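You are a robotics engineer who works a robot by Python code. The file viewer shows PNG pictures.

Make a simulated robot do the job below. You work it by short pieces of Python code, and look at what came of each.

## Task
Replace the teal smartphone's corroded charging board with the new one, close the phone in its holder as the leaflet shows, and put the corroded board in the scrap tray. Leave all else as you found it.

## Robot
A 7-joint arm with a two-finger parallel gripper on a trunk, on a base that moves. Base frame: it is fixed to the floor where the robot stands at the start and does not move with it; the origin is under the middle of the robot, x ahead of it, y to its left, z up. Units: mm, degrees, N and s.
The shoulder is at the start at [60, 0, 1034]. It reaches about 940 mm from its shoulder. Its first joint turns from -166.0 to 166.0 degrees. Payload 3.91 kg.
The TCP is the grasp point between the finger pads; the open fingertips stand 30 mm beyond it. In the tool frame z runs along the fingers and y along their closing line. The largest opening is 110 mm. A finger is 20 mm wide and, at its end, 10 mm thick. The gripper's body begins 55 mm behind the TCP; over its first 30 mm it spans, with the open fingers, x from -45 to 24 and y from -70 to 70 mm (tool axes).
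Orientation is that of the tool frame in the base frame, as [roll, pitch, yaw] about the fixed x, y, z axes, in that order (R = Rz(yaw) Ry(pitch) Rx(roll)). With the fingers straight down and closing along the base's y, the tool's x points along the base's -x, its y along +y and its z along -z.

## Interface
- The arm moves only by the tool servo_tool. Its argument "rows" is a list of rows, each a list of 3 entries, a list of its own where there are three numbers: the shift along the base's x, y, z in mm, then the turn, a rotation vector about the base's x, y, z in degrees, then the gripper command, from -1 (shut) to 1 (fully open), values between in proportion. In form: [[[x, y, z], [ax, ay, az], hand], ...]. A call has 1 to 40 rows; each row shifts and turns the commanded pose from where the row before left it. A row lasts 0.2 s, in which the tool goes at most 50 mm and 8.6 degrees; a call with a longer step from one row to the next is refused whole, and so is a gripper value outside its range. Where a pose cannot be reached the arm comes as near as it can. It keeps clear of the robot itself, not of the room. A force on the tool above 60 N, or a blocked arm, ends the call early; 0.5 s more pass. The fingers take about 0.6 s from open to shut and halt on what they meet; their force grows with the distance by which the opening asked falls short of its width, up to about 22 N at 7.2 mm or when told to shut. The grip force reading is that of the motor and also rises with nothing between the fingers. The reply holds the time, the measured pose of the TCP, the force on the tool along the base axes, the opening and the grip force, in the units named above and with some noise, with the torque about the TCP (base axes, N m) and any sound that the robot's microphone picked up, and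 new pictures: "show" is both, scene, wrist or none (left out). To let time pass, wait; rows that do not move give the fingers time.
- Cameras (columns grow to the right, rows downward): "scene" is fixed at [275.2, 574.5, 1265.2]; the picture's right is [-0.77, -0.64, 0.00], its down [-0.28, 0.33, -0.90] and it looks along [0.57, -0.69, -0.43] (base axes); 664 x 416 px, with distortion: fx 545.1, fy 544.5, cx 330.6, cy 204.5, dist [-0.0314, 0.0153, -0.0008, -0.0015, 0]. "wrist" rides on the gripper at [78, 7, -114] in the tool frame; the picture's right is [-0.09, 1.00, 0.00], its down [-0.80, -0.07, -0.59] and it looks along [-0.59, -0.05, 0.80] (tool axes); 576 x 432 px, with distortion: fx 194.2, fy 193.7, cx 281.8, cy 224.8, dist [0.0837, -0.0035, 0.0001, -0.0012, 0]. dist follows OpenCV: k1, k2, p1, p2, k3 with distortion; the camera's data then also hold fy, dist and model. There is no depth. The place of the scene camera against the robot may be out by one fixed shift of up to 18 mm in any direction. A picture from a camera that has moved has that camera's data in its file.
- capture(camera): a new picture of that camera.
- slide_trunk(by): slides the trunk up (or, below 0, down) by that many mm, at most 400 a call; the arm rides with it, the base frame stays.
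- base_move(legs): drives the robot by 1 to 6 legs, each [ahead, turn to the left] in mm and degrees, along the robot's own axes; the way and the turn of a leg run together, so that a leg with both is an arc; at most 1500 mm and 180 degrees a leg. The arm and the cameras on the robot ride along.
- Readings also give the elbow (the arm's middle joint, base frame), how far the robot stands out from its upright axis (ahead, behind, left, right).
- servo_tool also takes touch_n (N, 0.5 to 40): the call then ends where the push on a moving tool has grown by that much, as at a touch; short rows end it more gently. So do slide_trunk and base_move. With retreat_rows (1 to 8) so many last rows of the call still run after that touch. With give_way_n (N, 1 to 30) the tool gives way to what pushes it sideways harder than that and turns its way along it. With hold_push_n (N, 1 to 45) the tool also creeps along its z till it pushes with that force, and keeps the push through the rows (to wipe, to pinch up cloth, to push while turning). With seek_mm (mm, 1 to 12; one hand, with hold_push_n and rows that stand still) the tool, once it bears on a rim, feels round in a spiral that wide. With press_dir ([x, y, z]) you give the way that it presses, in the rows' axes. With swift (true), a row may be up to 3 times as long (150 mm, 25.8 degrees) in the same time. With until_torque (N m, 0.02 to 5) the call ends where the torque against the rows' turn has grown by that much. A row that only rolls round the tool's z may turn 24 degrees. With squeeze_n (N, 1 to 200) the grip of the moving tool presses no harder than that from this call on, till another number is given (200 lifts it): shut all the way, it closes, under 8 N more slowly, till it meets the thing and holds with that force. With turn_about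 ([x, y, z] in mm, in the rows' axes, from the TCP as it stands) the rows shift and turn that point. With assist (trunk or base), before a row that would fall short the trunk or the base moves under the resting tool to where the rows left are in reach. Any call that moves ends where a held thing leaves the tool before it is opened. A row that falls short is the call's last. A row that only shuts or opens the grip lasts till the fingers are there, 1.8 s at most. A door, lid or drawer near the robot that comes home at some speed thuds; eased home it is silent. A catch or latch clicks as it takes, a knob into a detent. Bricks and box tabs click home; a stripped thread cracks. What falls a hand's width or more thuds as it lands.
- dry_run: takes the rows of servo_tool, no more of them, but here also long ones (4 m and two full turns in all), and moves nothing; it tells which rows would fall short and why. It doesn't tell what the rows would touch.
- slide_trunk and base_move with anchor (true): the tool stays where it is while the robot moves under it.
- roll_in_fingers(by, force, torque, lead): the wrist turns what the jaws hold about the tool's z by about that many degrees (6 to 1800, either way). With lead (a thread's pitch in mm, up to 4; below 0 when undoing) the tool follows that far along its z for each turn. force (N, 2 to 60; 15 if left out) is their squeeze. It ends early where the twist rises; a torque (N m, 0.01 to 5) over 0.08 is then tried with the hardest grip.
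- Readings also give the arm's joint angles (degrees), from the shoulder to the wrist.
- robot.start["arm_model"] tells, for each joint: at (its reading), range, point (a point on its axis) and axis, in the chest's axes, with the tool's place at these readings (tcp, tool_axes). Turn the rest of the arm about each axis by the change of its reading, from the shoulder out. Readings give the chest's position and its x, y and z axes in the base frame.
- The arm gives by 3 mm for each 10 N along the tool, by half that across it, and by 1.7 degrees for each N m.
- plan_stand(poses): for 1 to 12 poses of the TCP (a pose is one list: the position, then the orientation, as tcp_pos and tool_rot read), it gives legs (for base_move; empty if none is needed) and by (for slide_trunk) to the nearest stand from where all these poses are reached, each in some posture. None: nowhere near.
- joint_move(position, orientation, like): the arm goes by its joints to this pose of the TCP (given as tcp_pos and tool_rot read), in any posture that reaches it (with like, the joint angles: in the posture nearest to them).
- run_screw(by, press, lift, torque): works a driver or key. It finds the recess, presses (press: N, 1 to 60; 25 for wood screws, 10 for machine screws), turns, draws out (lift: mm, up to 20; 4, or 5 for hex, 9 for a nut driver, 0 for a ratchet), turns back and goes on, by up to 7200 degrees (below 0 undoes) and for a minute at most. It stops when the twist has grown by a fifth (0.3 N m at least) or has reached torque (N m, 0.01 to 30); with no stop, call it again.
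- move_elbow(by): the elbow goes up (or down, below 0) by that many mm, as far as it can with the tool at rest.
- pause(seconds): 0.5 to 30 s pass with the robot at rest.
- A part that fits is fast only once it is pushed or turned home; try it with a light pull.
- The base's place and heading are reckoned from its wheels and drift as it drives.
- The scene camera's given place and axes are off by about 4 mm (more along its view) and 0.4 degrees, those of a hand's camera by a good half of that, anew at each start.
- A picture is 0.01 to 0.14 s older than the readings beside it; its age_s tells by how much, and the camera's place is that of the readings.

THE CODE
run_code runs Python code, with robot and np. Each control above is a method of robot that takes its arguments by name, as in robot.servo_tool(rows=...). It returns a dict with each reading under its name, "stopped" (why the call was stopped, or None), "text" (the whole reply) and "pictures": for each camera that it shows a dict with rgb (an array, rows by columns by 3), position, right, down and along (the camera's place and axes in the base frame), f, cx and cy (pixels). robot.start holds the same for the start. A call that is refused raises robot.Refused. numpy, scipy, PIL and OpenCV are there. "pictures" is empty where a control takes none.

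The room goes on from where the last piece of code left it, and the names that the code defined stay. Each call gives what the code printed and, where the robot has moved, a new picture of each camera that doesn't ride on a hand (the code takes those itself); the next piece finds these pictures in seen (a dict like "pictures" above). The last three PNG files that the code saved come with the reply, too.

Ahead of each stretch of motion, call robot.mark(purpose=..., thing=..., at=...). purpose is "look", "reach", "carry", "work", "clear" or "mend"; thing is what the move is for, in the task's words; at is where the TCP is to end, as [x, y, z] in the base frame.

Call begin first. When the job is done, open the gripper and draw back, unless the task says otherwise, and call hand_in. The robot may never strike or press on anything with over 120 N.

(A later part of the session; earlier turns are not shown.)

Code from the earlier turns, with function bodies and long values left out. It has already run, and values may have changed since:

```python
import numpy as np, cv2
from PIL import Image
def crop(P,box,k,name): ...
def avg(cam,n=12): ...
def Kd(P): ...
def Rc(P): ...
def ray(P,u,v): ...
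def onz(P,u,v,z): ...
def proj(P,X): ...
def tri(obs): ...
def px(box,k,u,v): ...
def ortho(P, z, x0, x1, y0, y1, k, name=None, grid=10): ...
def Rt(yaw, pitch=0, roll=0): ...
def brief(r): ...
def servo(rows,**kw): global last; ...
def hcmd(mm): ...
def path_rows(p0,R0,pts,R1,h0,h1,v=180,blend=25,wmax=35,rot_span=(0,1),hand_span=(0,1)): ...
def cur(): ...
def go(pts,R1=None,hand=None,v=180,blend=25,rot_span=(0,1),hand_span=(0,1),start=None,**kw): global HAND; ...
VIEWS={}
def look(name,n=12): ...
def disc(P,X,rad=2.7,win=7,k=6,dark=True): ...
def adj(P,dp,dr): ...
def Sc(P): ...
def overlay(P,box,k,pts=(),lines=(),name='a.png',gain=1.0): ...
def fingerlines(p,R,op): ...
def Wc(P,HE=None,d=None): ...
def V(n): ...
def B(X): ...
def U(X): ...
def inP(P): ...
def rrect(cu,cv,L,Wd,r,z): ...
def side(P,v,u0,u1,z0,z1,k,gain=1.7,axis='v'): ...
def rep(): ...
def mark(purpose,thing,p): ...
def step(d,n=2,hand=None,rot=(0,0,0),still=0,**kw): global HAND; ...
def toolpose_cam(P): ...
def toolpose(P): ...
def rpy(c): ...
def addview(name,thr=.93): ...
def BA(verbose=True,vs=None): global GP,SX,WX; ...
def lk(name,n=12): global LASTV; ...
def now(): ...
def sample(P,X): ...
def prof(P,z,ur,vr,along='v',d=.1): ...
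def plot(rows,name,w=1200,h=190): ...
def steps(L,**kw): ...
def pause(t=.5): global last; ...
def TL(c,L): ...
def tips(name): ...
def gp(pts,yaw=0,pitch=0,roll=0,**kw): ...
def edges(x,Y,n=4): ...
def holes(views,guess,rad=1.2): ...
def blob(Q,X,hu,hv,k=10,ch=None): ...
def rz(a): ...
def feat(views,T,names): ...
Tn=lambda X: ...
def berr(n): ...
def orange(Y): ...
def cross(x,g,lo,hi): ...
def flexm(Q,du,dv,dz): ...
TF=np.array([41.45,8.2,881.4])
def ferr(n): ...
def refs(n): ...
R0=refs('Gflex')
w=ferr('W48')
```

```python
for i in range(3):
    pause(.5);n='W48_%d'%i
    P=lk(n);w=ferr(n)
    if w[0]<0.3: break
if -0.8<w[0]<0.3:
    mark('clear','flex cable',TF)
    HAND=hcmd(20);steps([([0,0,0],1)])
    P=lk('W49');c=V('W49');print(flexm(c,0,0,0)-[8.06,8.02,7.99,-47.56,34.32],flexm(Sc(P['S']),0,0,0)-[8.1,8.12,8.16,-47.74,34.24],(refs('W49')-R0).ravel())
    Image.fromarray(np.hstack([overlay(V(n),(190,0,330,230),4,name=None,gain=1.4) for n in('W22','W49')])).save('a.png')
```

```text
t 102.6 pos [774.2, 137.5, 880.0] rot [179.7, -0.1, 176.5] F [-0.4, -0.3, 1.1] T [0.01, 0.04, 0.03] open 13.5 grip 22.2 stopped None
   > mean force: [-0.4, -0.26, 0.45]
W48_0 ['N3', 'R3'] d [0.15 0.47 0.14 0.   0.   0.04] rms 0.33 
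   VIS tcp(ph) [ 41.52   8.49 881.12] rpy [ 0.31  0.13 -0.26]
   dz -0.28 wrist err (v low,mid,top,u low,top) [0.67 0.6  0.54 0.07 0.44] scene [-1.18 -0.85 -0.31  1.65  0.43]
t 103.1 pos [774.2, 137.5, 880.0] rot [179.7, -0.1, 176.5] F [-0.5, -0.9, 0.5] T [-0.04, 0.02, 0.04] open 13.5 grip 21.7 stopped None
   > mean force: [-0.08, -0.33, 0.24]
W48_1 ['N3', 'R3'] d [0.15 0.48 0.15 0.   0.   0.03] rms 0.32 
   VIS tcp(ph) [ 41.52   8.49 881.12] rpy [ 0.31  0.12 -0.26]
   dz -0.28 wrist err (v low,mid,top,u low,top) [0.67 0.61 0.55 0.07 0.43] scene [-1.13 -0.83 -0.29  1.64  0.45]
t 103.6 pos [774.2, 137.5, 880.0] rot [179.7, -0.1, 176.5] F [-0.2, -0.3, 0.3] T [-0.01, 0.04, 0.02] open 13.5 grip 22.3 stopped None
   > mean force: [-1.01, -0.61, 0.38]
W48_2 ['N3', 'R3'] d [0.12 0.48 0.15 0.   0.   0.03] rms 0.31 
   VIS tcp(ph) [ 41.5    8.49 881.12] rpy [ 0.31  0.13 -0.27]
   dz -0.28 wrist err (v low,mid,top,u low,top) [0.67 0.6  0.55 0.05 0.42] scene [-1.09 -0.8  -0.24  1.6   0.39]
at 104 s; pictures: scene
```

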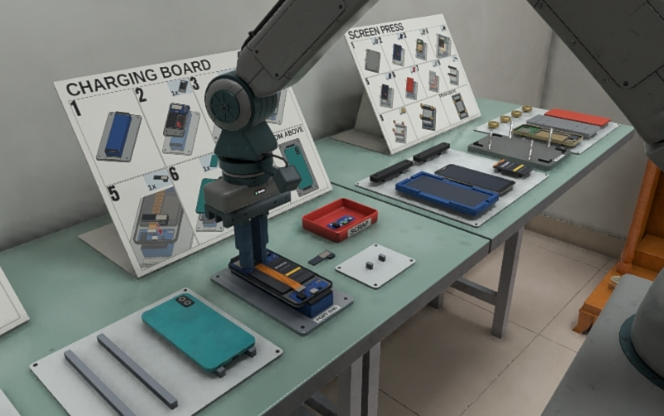

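```python
steps([([0,-0.28,0],1),([0,0,0],2)])
P=lk('W48b');c=V('W48b');w=ferr('W48b');print((refs('W48b')-R0).ravel())
if -0.8<w[0]<0.35:
    mark('clear','flex cable',TF)
    HAND=hcmd(20);steps([([0,0,0],1)])
    P=lk('W49');c=V('W49');print(flexm(c,0,0,0)-[8.06,8.02,7.99,-47.56,34.32],flexm(Sc(P['S']),0,0,0)-[8.1,8.12,8.16,-47.74,34.24],(refs('W49')-R0).ravel())
    Image.fromarray(np.hstack([overlay(V(n),(190,0,330,230),4,name=None,gain=1.4) for n in('W22','W49')])).save('a.png')
```

```text
t 104.3 pos [774.3, 137.4, 880.8] rot [179.6, -0.1, 176.5] F [-1.0, 1.3, -0.4] T [0.0, 0.04, -0.03] open 13.5 grip 21.5 stopped None
   > mean force: [-0.49, -0.3, 0.66]
   > joints allow a turn about the tool's z of: [200.0, -230.0]
W48b ['N3', 'R3'] d [-0.65  0.1   0.21  0.    0.01 -0.01] rms 0.37 
   VIS tcp(ph) [ 41.95   7.79 881.07] rpy [ 0.36  0.14 -0.27]
   dz -0.33 wrist err (v low,mid,top,u low,top) [ 0.01 -0.06 -0.12  0.48  0.86] scene [-1.74 -1.46 -1.02  1.97  0.93]
[-0.11 -0.18 -0.13 -0.21 -0.05 -0.21]
t 104.9 pos [774.4, 137.3, 880.8] rot [179.7, -0.1, 176.5] F [-0.3, -1.2, 0.7] T [-0.04, 0.0, 0.02] open 20.5 grip 0.1 stopped None
   > mean force: [-0.31, -0.31, 0.02]
   > joints allow a turn about the tool's z of: [200.0, -230.0]
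W49 ['N3', 'R3'] d [-0.6   0.13  0.2   0.01  0.   -0.02] rms 0.36 
   VIS tcp(ph) [ 42.09   7.76 881.05] rpy [ 0.31  0.14 -0.29]
[-0.64 -0.3   0.01 -0.68 -0.38] [-2.61 -1.36 -0.67  1.31 -0.34] [-0.1  -0.2  -0.13 -0.18 -0.03 -0.25]
at 105 s; pictures: scene, a.png
```

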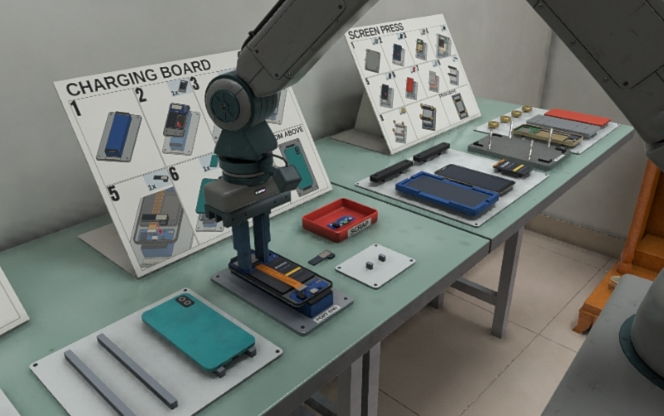

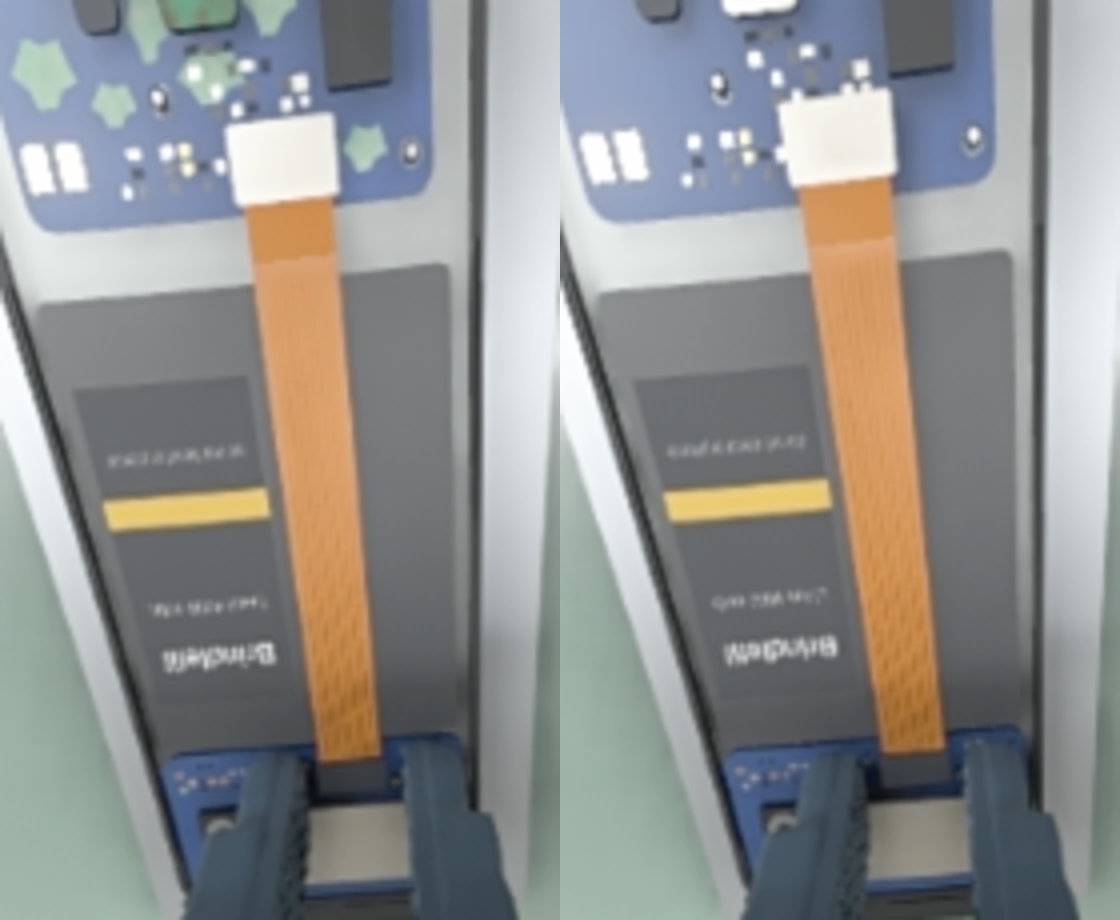

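```python
mark('reach','flex cable',[-48.5,7.8,887])
gp([[42,7.8,897],[-48.5,7.8,897],[-48.5,7.8,887.5]],pitch=-12,v=90,blend=8,hand=-1,hand_span=(.45,1),rot_span=(.15,.9))
P=lk('W50');c=V('W50');tips('W50')
overlay(c,(220,160,345,250),10,name='a.png',gain=1.7)
overlay(Sc(P['S']),(220,235,345,320),9,name='b.png',gain=1.6)
```

```text
t 107.3 pos [682.5, 142.8, 887.8] rot [-179.7, 11.8, 176.8] F [-0.2, -1.1, 0.6] T [-0.01, 0.0, -0.03] open 0.0 grip 15.7 stopped None
   > joints allow a turn about the tool's z of: [210.0, -250.0]
W50 ['N1', 'N3', 'N4', 'H1', 'H2', 'R1'] d [-0.34 -0.31 -0.73 -0.06 -0.03 -0.02] rms 0.62 
   VIS tcp(ph) [-49.32   8.24 886.73] rpy [ -0.26 -11.95   0.04]
   real tip corners +v [-52.38   8.09 852.86] [-32.81   8.1  857.  ]  -v [-52.38   8.09 852.86] [-32.81   8.1  857.  ]
at 107 s; pictures: scene, a.png, b.png
```

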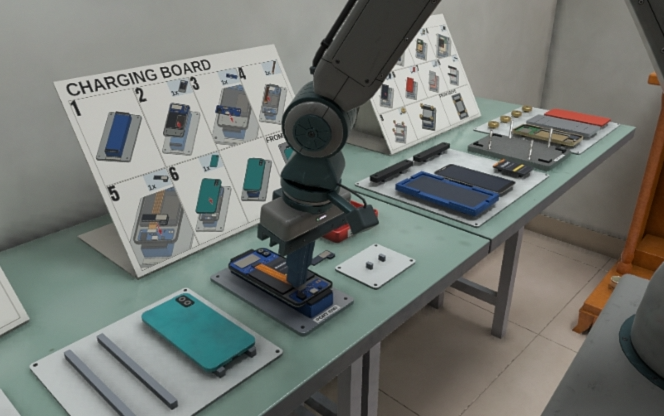

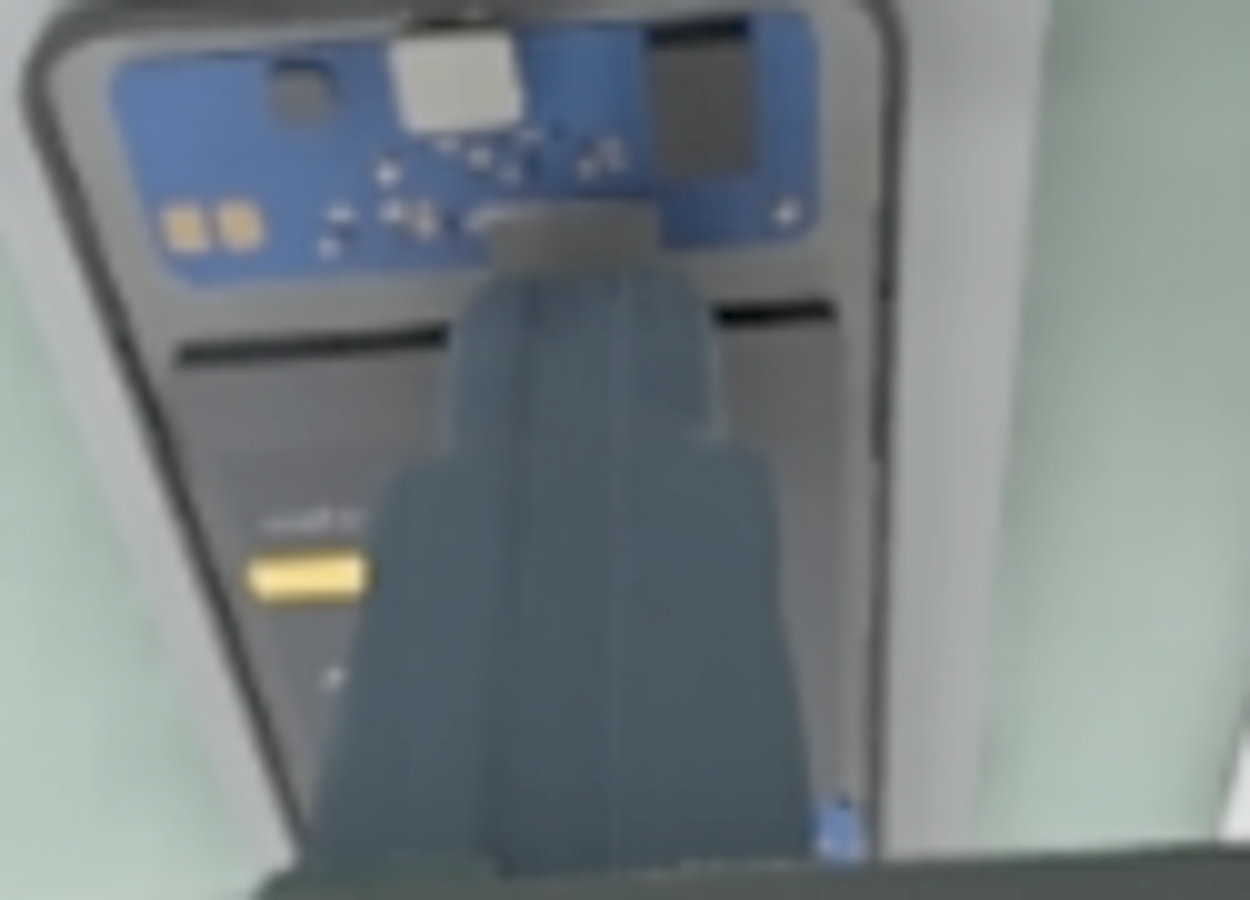

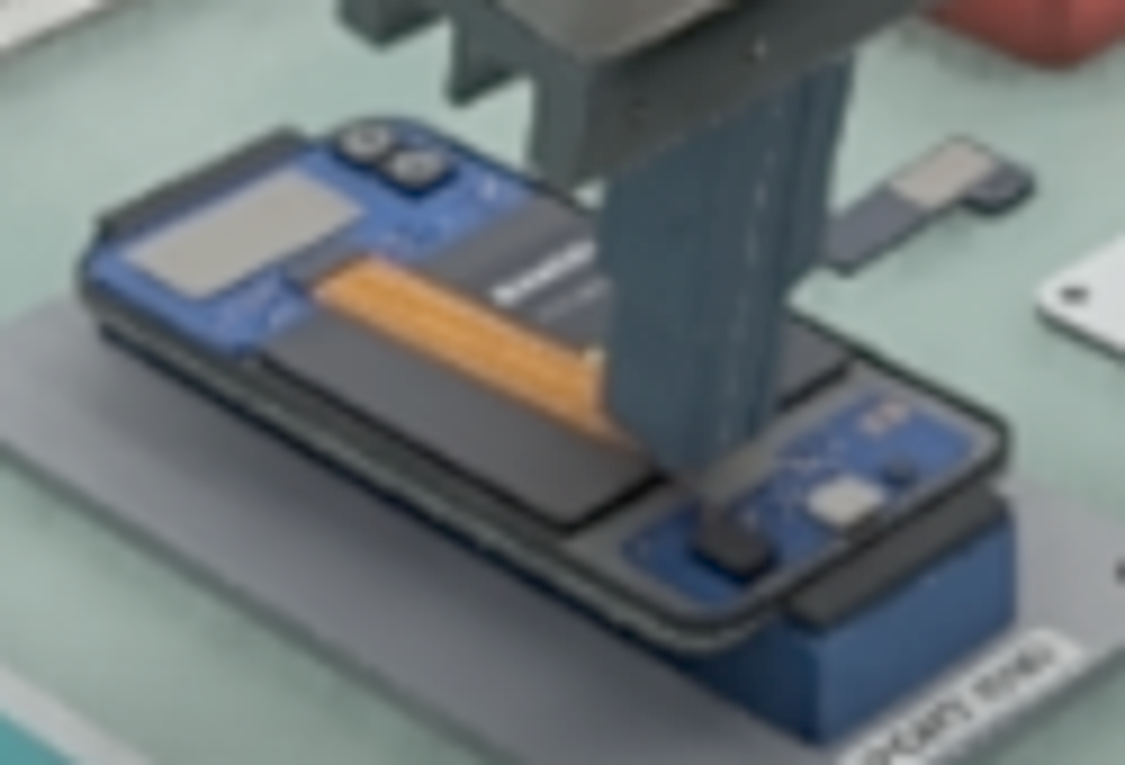

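```python
mark('work','flex cable',[-49,8,881.5])
steps([([0,0,-2.5],2),([0,0,-7],10)],touch_n=10)
P=lk('W51');c=V('W51');tips('W51')
overlay(c,(220,160,345,250),10,name='a.png',gain=1.7)
overlay(Sc(P['S']),(220,235,345,320),9,name='b.png',gain=1.6)
def flexv(Q,urs=[(-5,8),(15,27)]):
    out=[]
    for ur in urs:
        x,Y=prof(Q,849,ur,(-3,19));g=orange(Y);cs=cross(x,g,np.median(np.r_[g[:15],g[-15:]]),np.median(g[80:140]));out+=[(cs[0]+cs[-1])/2]
    x,Y=prof(Q,849,(28,39),(5,11),'u');g=orange(Y);out+=[cross(x,g,g[:15].mean(),g[-15:].mean())[0]]
    return np.array(out)
for n in('W10','W50','W51'):print(n,flexv(Sc(VIEWS[n]['S'])))
```

```text
t 110.5 pos [682.2, 143.3, 881.3] rot [-179.7, 11.8, 176.8] F [0.7, 0.0, 0.8] T [0.01, 0.05, -0.01] open 0.0 grip 15.9 stopped stopped in row 12: the force on the tool changed by as much as was asked; the commanded pose now lies on the row's line, as far along as the tool got
   > joints allow a turn about the tool's z of: [210.0, -250.0]
   > stopped in row 12: the force on the tool changed by as much as was asked; the commanded pose now lies on the row's line, as far along as the tool got
W51 ['N1', 'N3', 'N4', 'H1', 'H2', 'R1'] d [-0.43 -0.17 -0.61 -0.03 -0.01 -0.02] rms 0.49 
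   VIS tcp(ph) [-49.96   8.52 881.17] rpy [ -0.26 -11.9    0.05]
   real tip corners +v [-53.04   8.37 847.3 ] [-33.47   8.39 851.43]  -v [-53.04   8.37 847.3 ] [-33.47   8.39 851.43]
W10 [ 8.1   8.23 34.39]
W50 [ 6.96  7.66 34.33]
W51 [ 6.43  5.97 35.94]
at 110 s; pictures: scene, a.png, b.png
```

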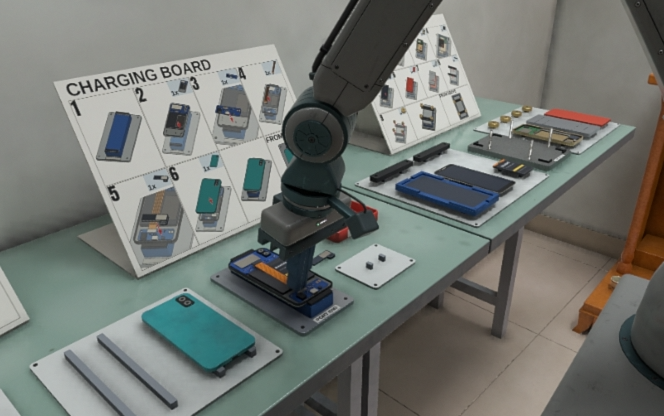

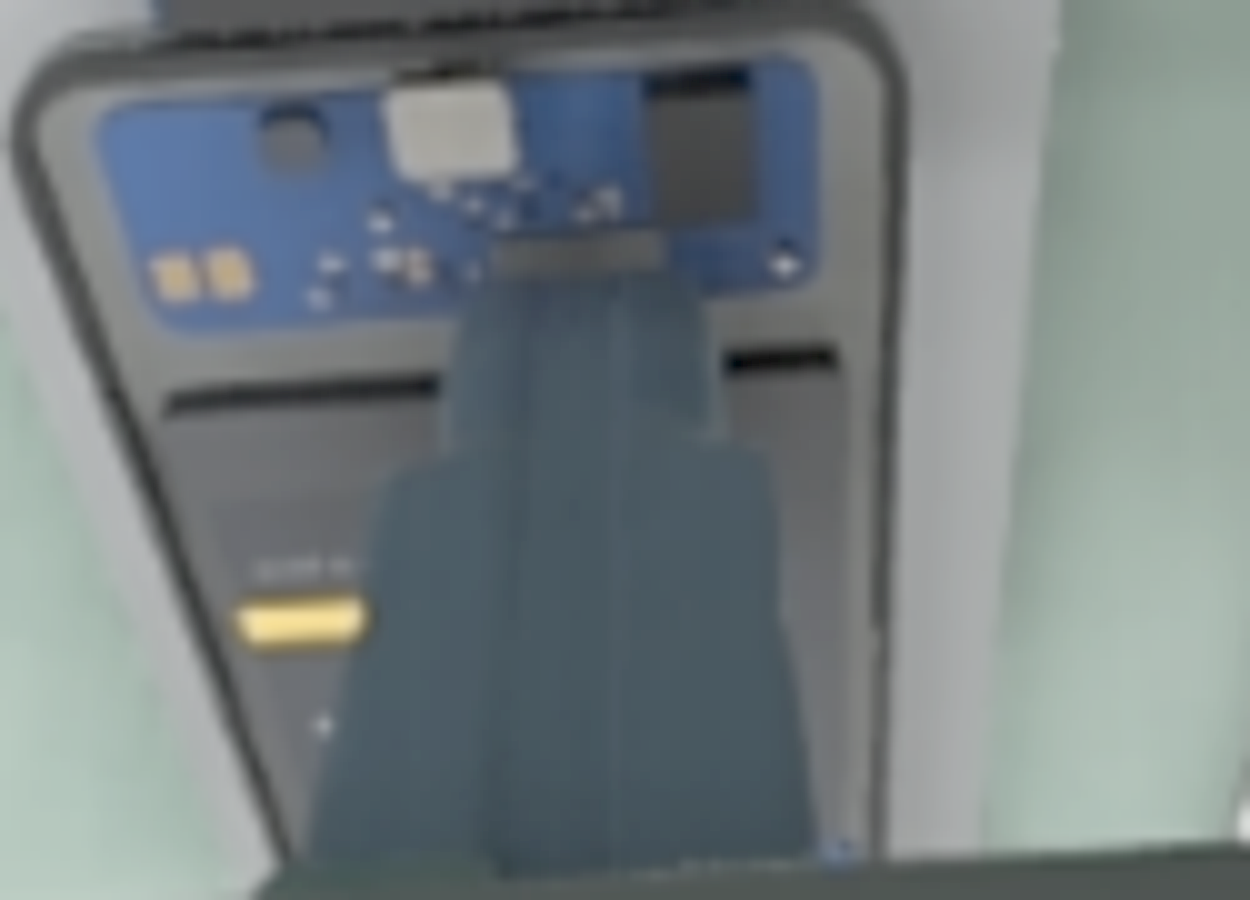

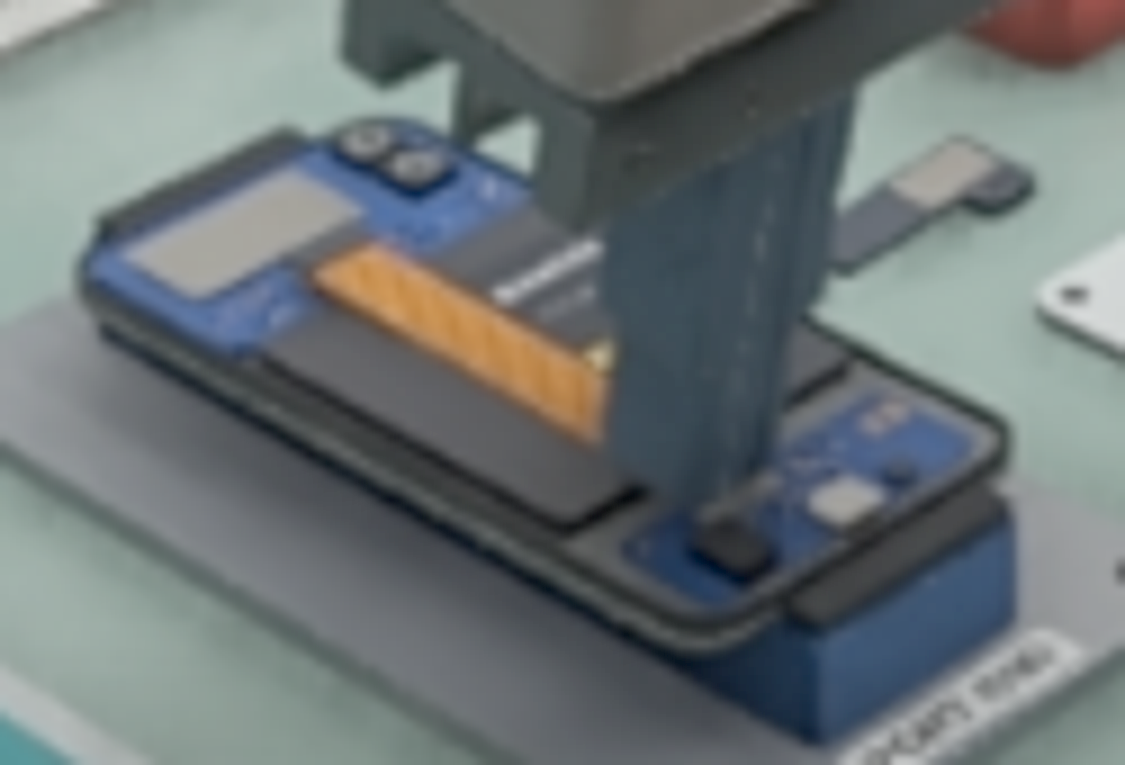

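```python
mark('reach','flex cable',[-6.8,8,886])
gp([[-49.9,8.4,892],[-6.8,7.8,892],[-6.8,7.8,886.5]],pitch=0,v=50,blend=6,rot_span=(.15,.9))
P=lk('W52');c=V('W52');tips('W52')
def lowplug(n):
    c=inP(V(n));S=inP(Sc(VIEWS[n]['S']));x,Y=prof(V(n),849,(-38,-25),(-3,19));g=orange(Y);cs=cross(x,g,np.median(np.r_[g[:15],g[-15:]]),np.median(g[80:140]));a=(cs[0]+cs[-1])/2-8.06
    x,Y=prof(Sc(VIEWS[n]['S']),849,(-38,-25),(-3,19));g=orange(Y);cs=cross(x,g,np.median(np.r_[g[:15],g[-15:]]),np.median(g[80:140]));b=(cs[0]+cs[-1])/2-8.1
    x,Y=prof(V(n),847.7+(a-b),(-53,-43),(5,11),'u');g=orange(Y);u=cross(x,g,g[:15].mean(),g[-15:].mean())[0]+47.56
    print('   low end: v err %.2f  height %.2f  u err %.2f'%(a,a-b,u))
lowplug('W52')
overlay(c,(220,110,345,220),9,name='a.png',gain=1.5)
overlay(Sc(P['S']),(220,235,345,320),9,name='b.png',gain=1.6)
```

```text
t 112.5 pos [725.6, 139.6, 886.7] rot [179.9, 0.2, 176.7] F [-0.2, 0.4, 0.2] T [-0.04, 0.02, -0.01] open 0.0 grip 16.5 stopped None
   > joints allow a turn about the tool's z of: [200.0, -240.0]
W52 ['N1', 'N3', 'N4', 'H1', 'H2', 'R1', 'R4'] d [-0.3  -0.49  0.57 -0.01 -0.05  0.01] rms 0.47 
   VIS tcp(ph) [ -6.7    6.94 887.21] rpy [ 0.18 -0.27  0.02]
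   real tip corners +v [-16.55   7.04 854.66] [  3.45   7.05 854.75]  -v [-16.55   7.04 854.66] [  3.45   7.05 854.75]
   low end: v err -0.87  height 2.23  u err -0.10
at 113 s; pictures: scene, a.png, b.png
```

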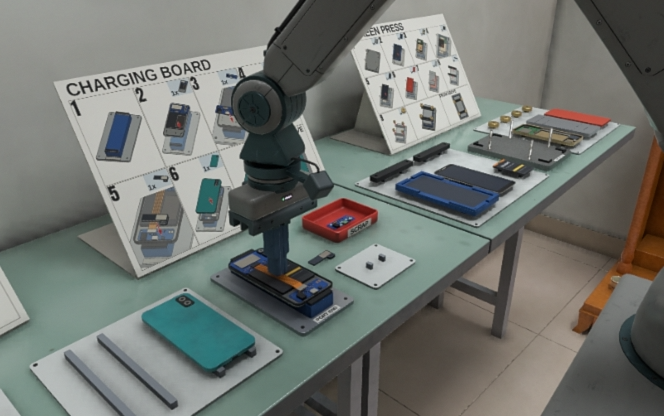

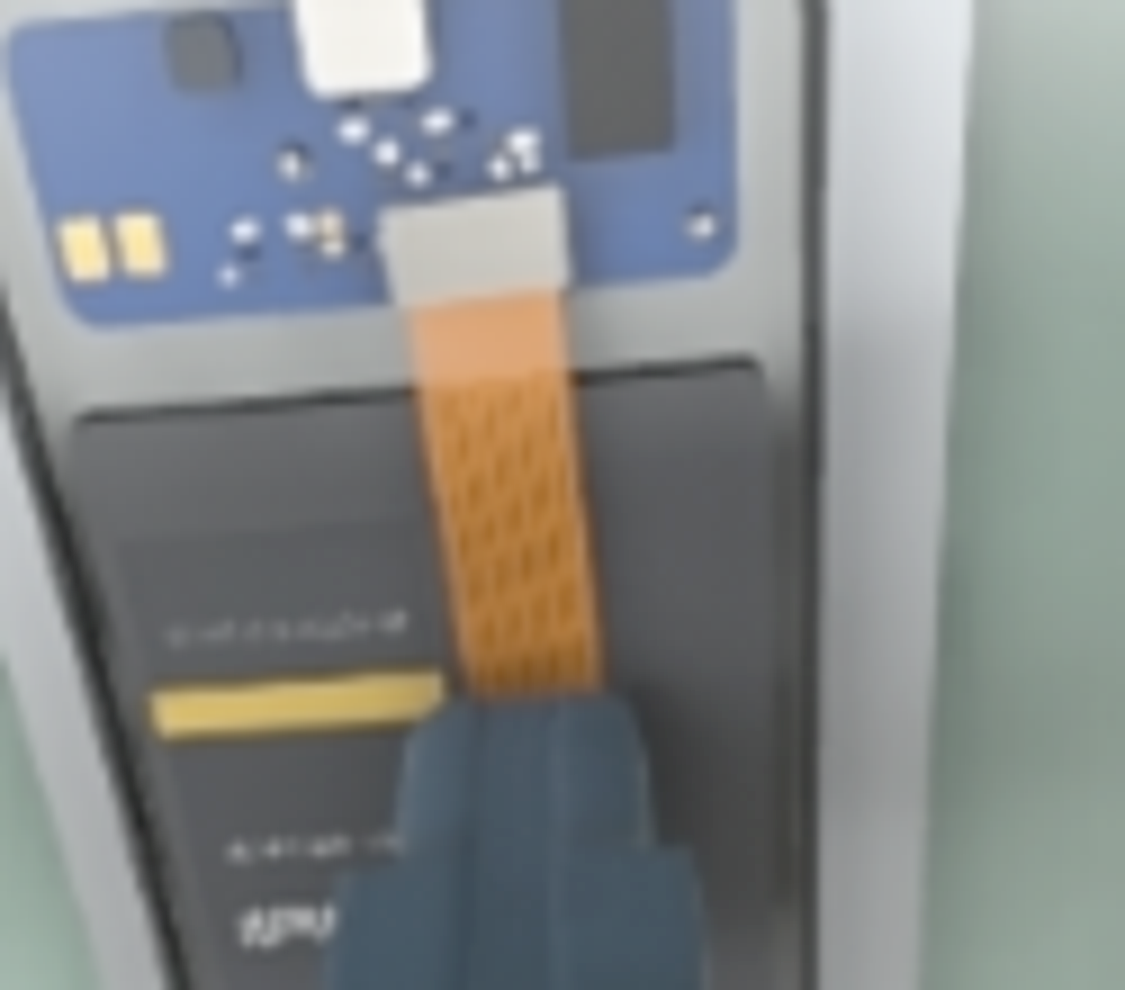

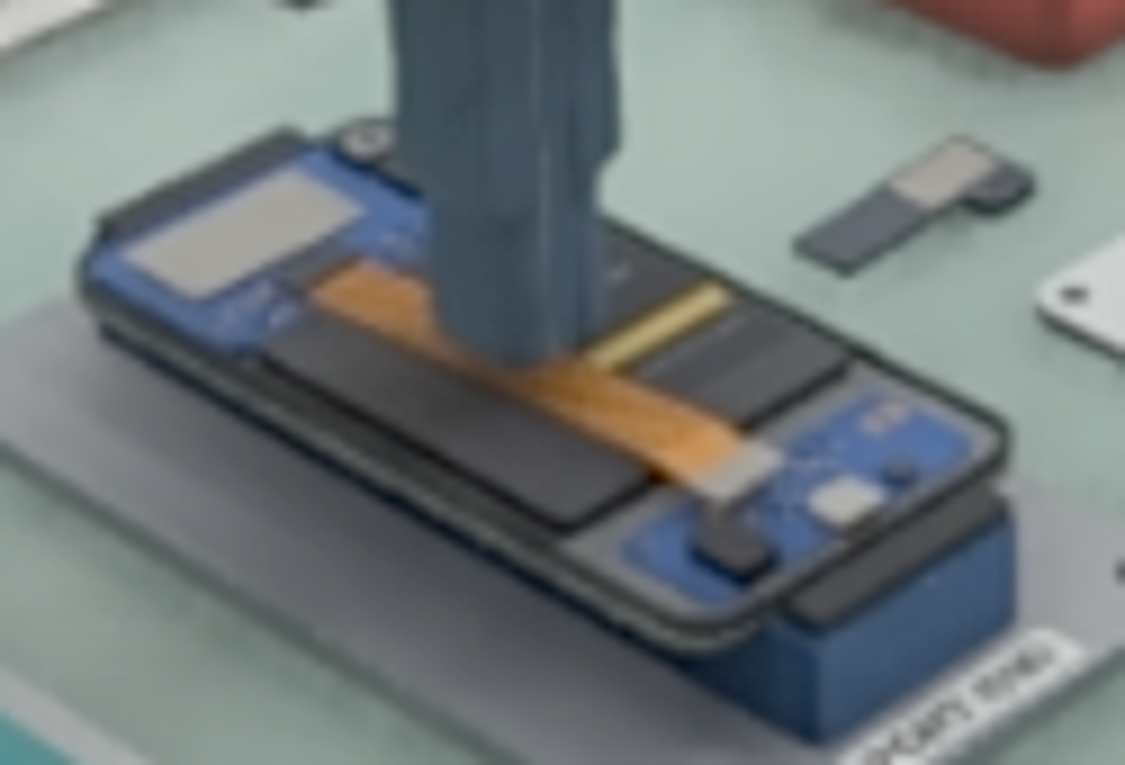

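```python
mark('work','flex cable',[-6.8,7.7,881.5])
steps([([0,0.5,-3],2),([0,0,-6],10)],touch_n=12)
P=lk('W53');c=V('W53');tips('W53');lowplug('W53')
overlay(c,(220,110,345,220),9,name='a.png',gain=1.5)
overlay(Sc(P['S']),(220,235,345,320),9,name='b.png',gain=1.6)
```

```text
t 115.2 pos [725.9, 139.6, 881.2] rot [179.8, 0.2, 176.7] F [-0.3, -0.6, 10.0] T [0.01, 0.11, 0.0] open 0.0 grip 15.8 stopped None
   > joints allow a turn about the tool's z of: [200.0, -240.0]
   > heard: snap
W53 ['N1', 'N3', 'N4', 'H1', 'H2', 'R1', 'R4'] d [ 0.19 -0.13  0.18  0.02  0.01 -0.01] rms 0.48 
   VIS tcp(ph) [ -6.61   7.14 881.47] rpy [ 0.25 -0.28  0.04]
   real tip corners +v [-16.45   7.28 848.92] [  3.55   7.29 849.02]  -v [-16.45   7.28 848.92] [  3.55   7.29 849.02]
   low end: v err -0.84  height -0.25  u err 0.03
at 115 s; pictures: scene, a.png, b.png
```

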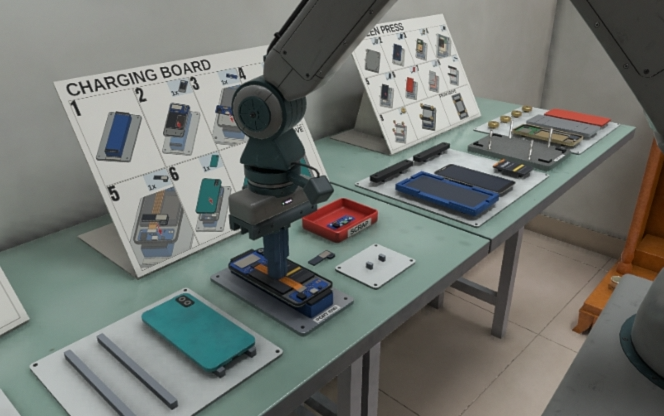

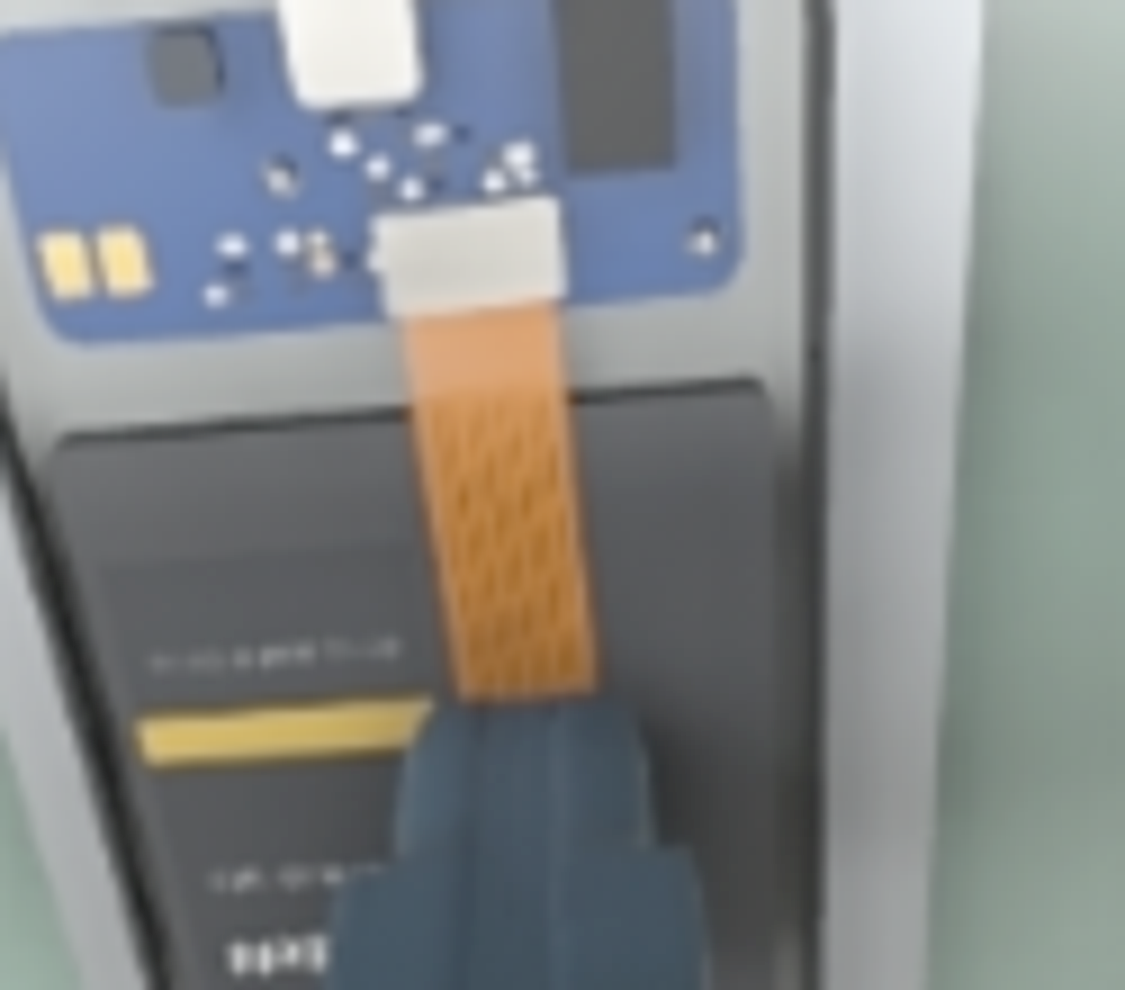

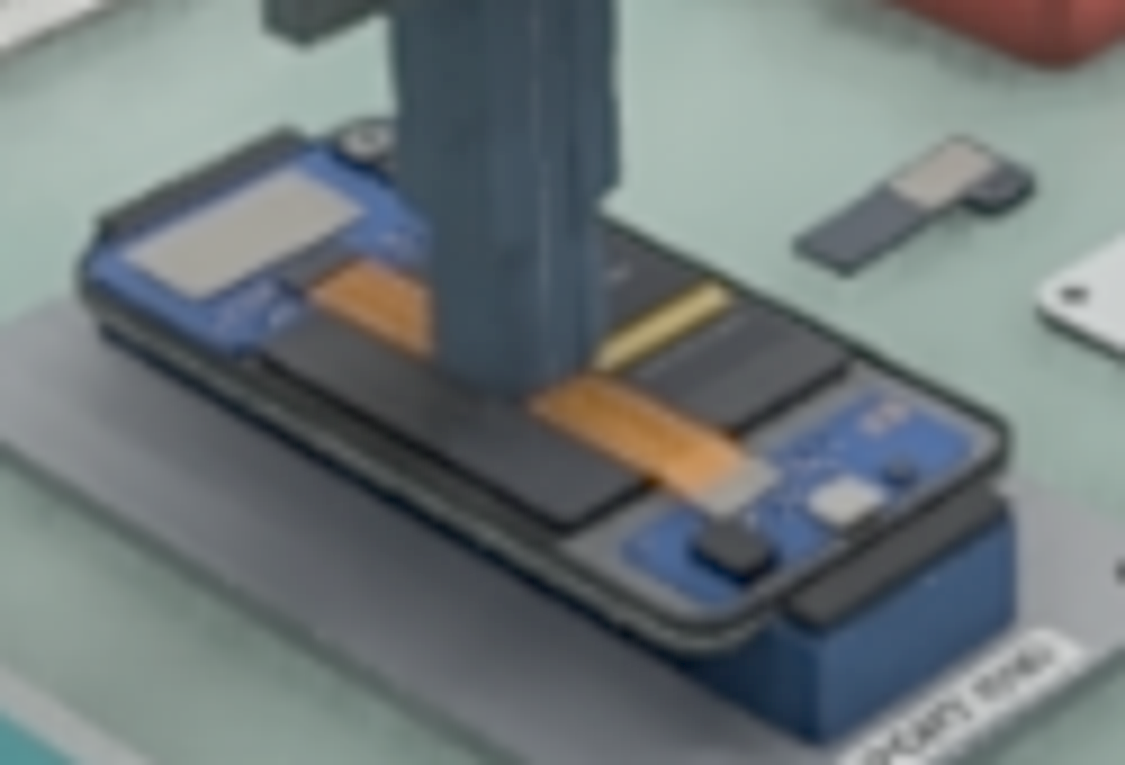

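```python
mark('clear','flex cable',[-6.6,7,900])
steps([([0,0,5],2),([0,0,16],2)])
P=lk('W54');c=V('W54');lowplug('W54')
print(flexm(Sc(P['S']),0,0,0)-[8.1,8.12,8.16,-47.74,34.24])
a=[(255*(ortho(inP(Q),848,-70,45,-36,36,8,None,10)/255.)**.7).astype(np.uint8) for Q in (V('W54'),V('W21'))];Image.fromarray(np.hstack(a)).save('a.png')
overlay(Sc(P['S']),(220,235,345,320),9,name='b.png',gain=1.6)
a=[(255*(ortho(inP(V(n)),821.7,-2,28,-126,-74,12,None,5)/255.)**.7).astype(np.uint8) for n in ('W20','Pspk','W22','W30')];Image.fromarray(np.vstack([np.hstack(a[:2]),np.hstack(a[2:])])).save('c.png')
for n in ('W20','W22','W30'):print(n,U(V(n)['position']))
```

```text
t 116.4 pos [725.4, 139.9, 898.1] rot [179.9, 0.2, 176.7] F [-0.3, 0.6, 0.1] T [0.02, 0.02, -0.01] open 0.0 grip 15.6 stopped None
   > joints allow a turn about the tool's z of: [200.0, -240.0]
W54 ['N1', 'N3', 'N4', 'H1', 'H2', 'R1', 'R4'] d [ 0.22 -0.59 -0.12  0.01 -0.04  0.03] rms 0.47 
   VIS tcp(ph) [ -6.66   7.34 898.58] rpy [ 0.19 -0.3   0.02]
   low end: v err -0.82  height -0.21  u err -0.01
[-0.61  0.07  1.03 -0.12  0.29]
W20 [-68.34 -90.15 956.4 ]
W22 [-36.57  17.64 994.62]
W30 [ -16.99 -194.55  968.44]
at 116 s; pictures: scene, a.png, b.png, c.png
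```

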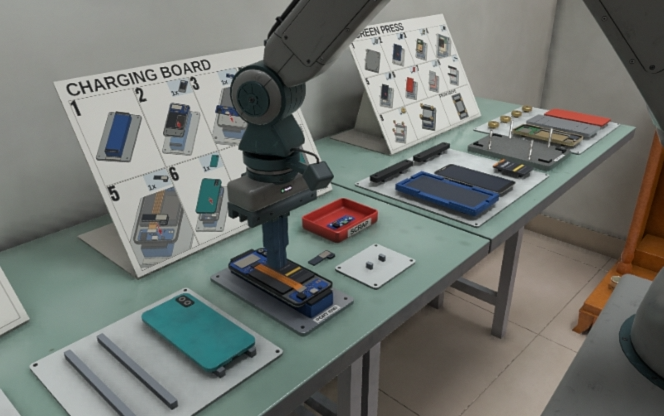

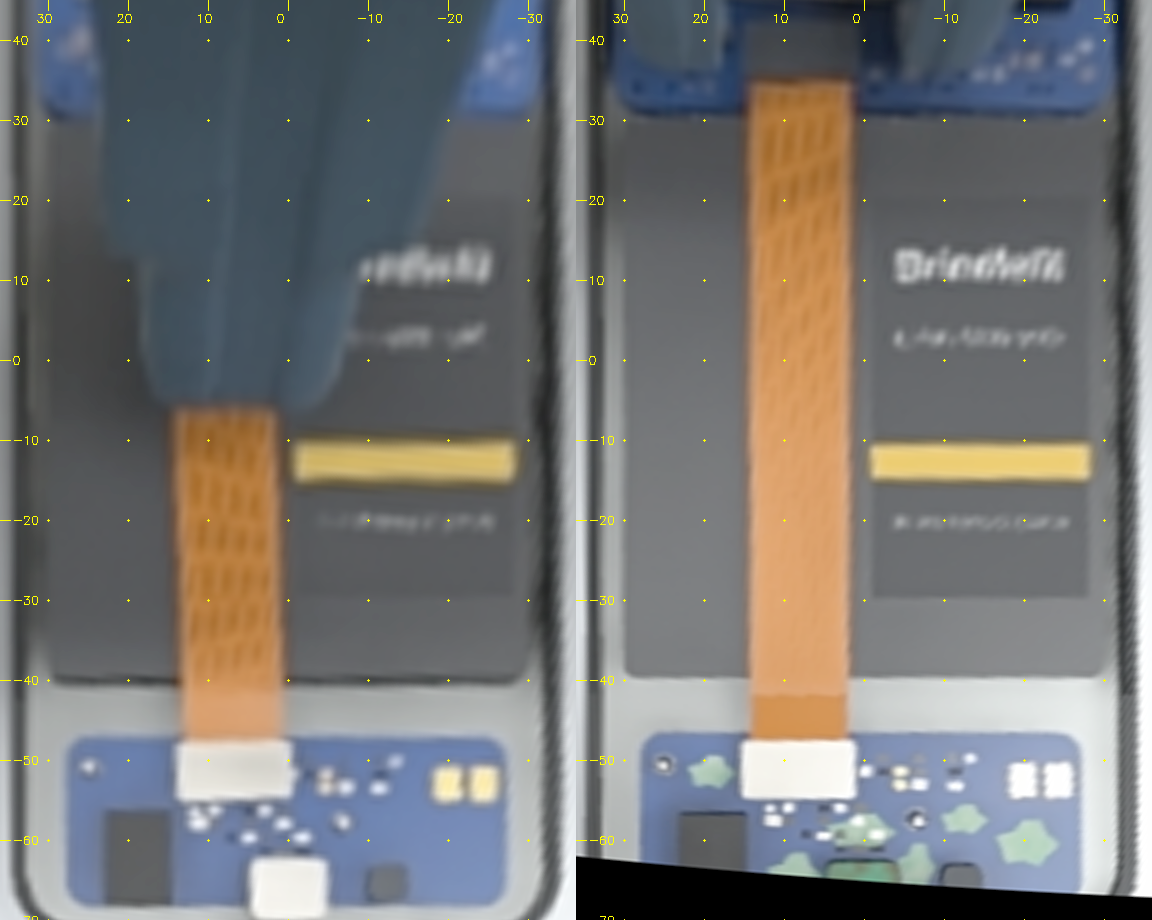

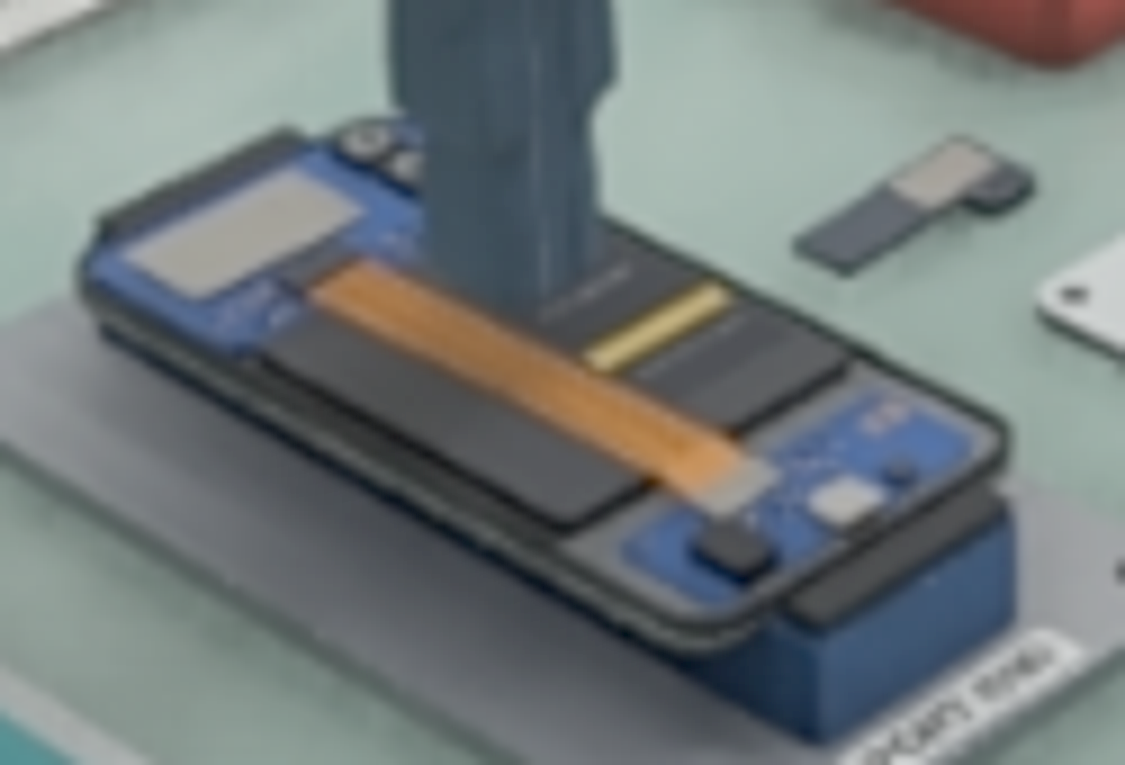

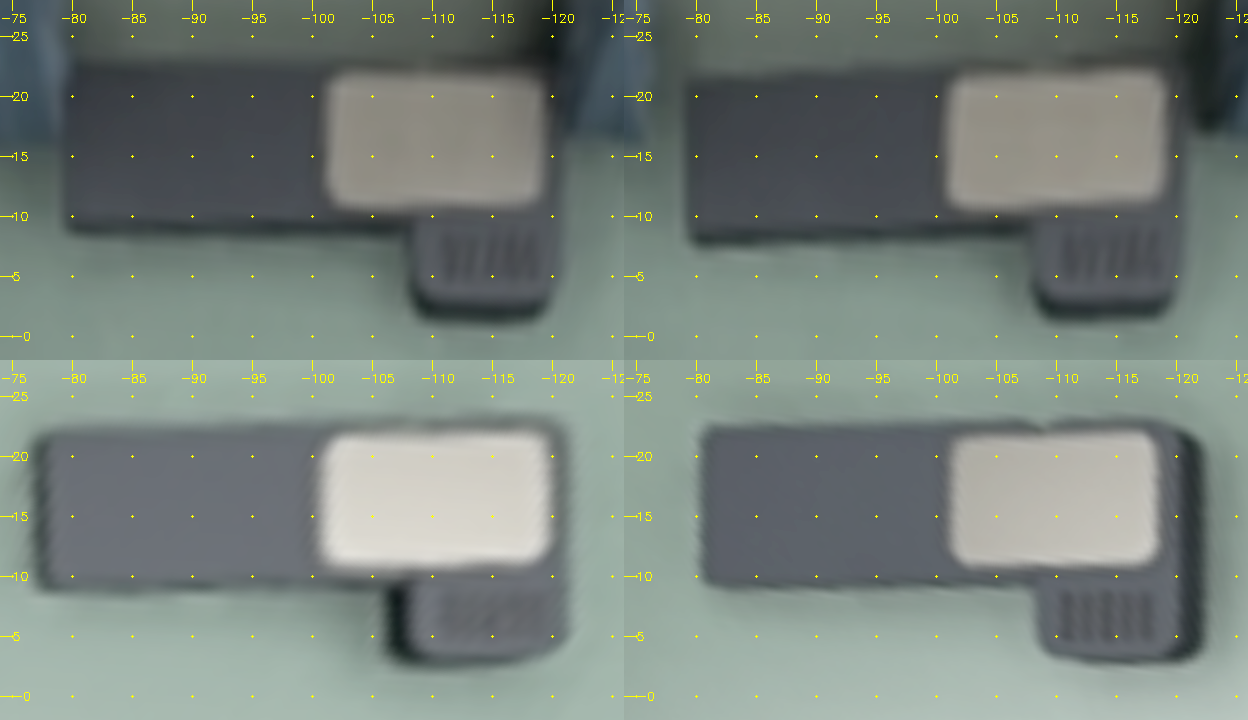

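```python
mark('mend','flex cable',[-6.8,8,881])
gp([[-6.8,8,886]],yaw=1.85,pitch=0,roll=0,v=30,hand=hcmd(18))
steps([([0,0,-3],2),([0,0,-5.4],9)],touch_n=1.5)
P=lk('W55');c=V('W55');tips('W55')
def flexline(n,z=849):
    us=[];vs=[]
    for ur in[(-40,-33),(-33,-26),(-26,-20),(10,17),(17,24),(24,31)]:
        x,Y=prof(V(n),z,ur,(-1,17.5));g=orange(Y);cs=cross(x,g,-3,np.median(g[60:120]));us.append(np.mean(ur));vs.append((cs[0]+cs[-1])/2)
    k=np.polyfit(us,vs,1);print('   ribbon centre v',np.array(vs),'yaw %.2f  v at low plug %.2f, middle %.2f, top plug %.2f'%(np.degrees(k[0]),*np.polyval(k,[-51.4,-6.8,37.6])));return np.degrees(k[0]),np.polyval(k,-6.8)
flexline('W21');flexline('W55')
overlay(c,(220,110,345,250),7,name='a.png',gain=1.5)
```

```text
t 117.6 pos [726.6, 140.4, 885.2] rot [-179.7, -0.3, 178.7] F [-0.9, -0.1, 0.0] T [-0.01, -0.03, 0.02] open 17.9 grip 0.1 stopped None
   > joints allow a turn about the tool's z of: [200.0, -240.0]
t 119.6 pos [726.9, 140.4, 881.5] rot [-179.7, -0.3, 178.7] F [0.7, 0.8, 0.8] T [0.03, -0.03, -0.03] open 17.9 grip 0.0 stopped stopped in row 8: the force on the tool changed by as much as was asked; the commanded pose now lies on the row's line, as far along as the tool got
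   > joints allow a turn about the tool's z of: [200.0, -240.0]
   > stopped in row 8: the force on the tool changed by as much as was asked; the commanded pose now lies on the row's line, as far along as the tool got
W55 ['N1', 'N3', 'N4', 'H1', 'H2', 'R1', 'R4'] d [-0.   -0.58 -0.43  0.06 -0.09 -0.04] rms 0.54 
   VIS tcp(ph) [ -5.35   7.79 881.16] rpy [-0.13  0.11  1.96]
   real tip corners +v [-15.71  16.32 848.66] [  4.28  17.   848.63]  -v [-15.1   -1.57 848.7 ] [  4.89  -0.89 848.67]
   ribbon centre v [8.14 8.13 8.07 8.05 8.09 8.03] yaw -0.07  v at low plug 8.14, middle 8.09, top plug 8.03
   ribbon centre v [7.02 7.31 7.49 8.48 8.72 8.95] yaw 1.67  v at low plug 6.63, middle 7.93, top plug 9.22
at 120 s; pictures: scene, a.png
```

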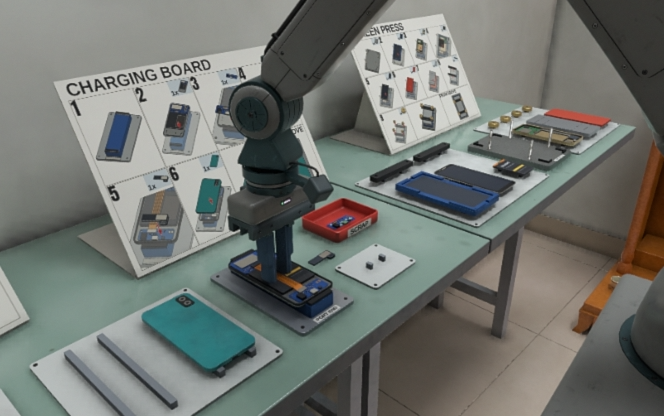

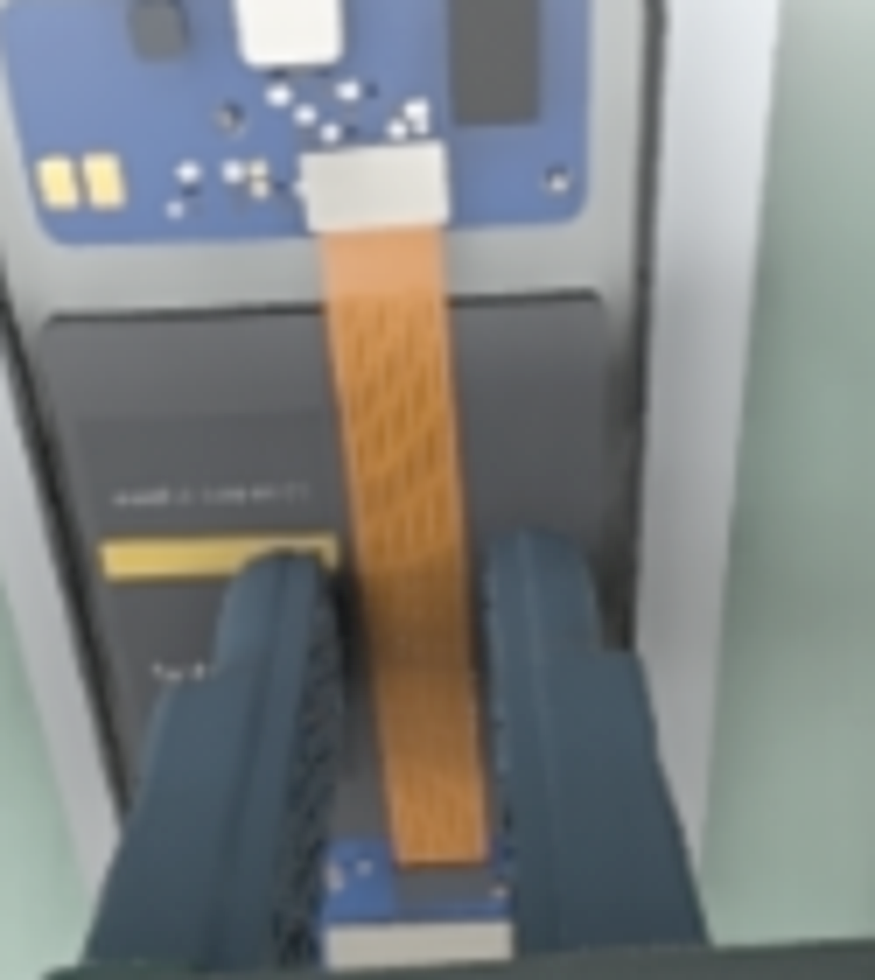

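```python
steps([([0,0.1,-0.6],1),([0,0,0],1)])
HAND=-1
steps([([0,0,0],1)],squeeze_n=7.5)
P=lk('W56');c=V('W56');tips('W56')
overlay(c,(220,110,345,250),7,name='a.png',gain=1.5)
```

```text
t 120.1 pos [726.9, 140.4, 881.5] rot [-179.7, -0.3, 178.7] F [0.6, 0.2, 0.2] T [-0.01, 0.0, -0.01] open 17.9 grip 0.2 stopped None
   > joints allow a turn about the tool's z of: [200.0, -240.0]
t 121.1 pos [726.5, 141.1, 880.8] rot [179.9, -0.1, 178.7] F [0.3, 1.1, 1.2] T [0.01, -0.01, -0.01] open 11.8 grip 6.0 stopped None
   > mean force: [0.42, 0.59, 1.48]
   > joints allow a turn about the tool's z of: [200.0, -240.0]
W56 ['N1', 'N3', 'N4', 'H1', 'H2', 'R1', 'R4'] d [-0.22 -0.31  0.03 -0.08 -0.02 -0.06] rms 0.49 
   VIS tcp(ph) [ -6.24   8.09 881.09] rpy [ 0.02 -0.03  1.94]
   real tip corners +v [-16.42  13.66 848.58] [  3.57  14.33 848.59]  -v [-16.02   1.86 848.58] [  3.97   2.54 848.59]
at 121 s; pictures: scene, a.png
```

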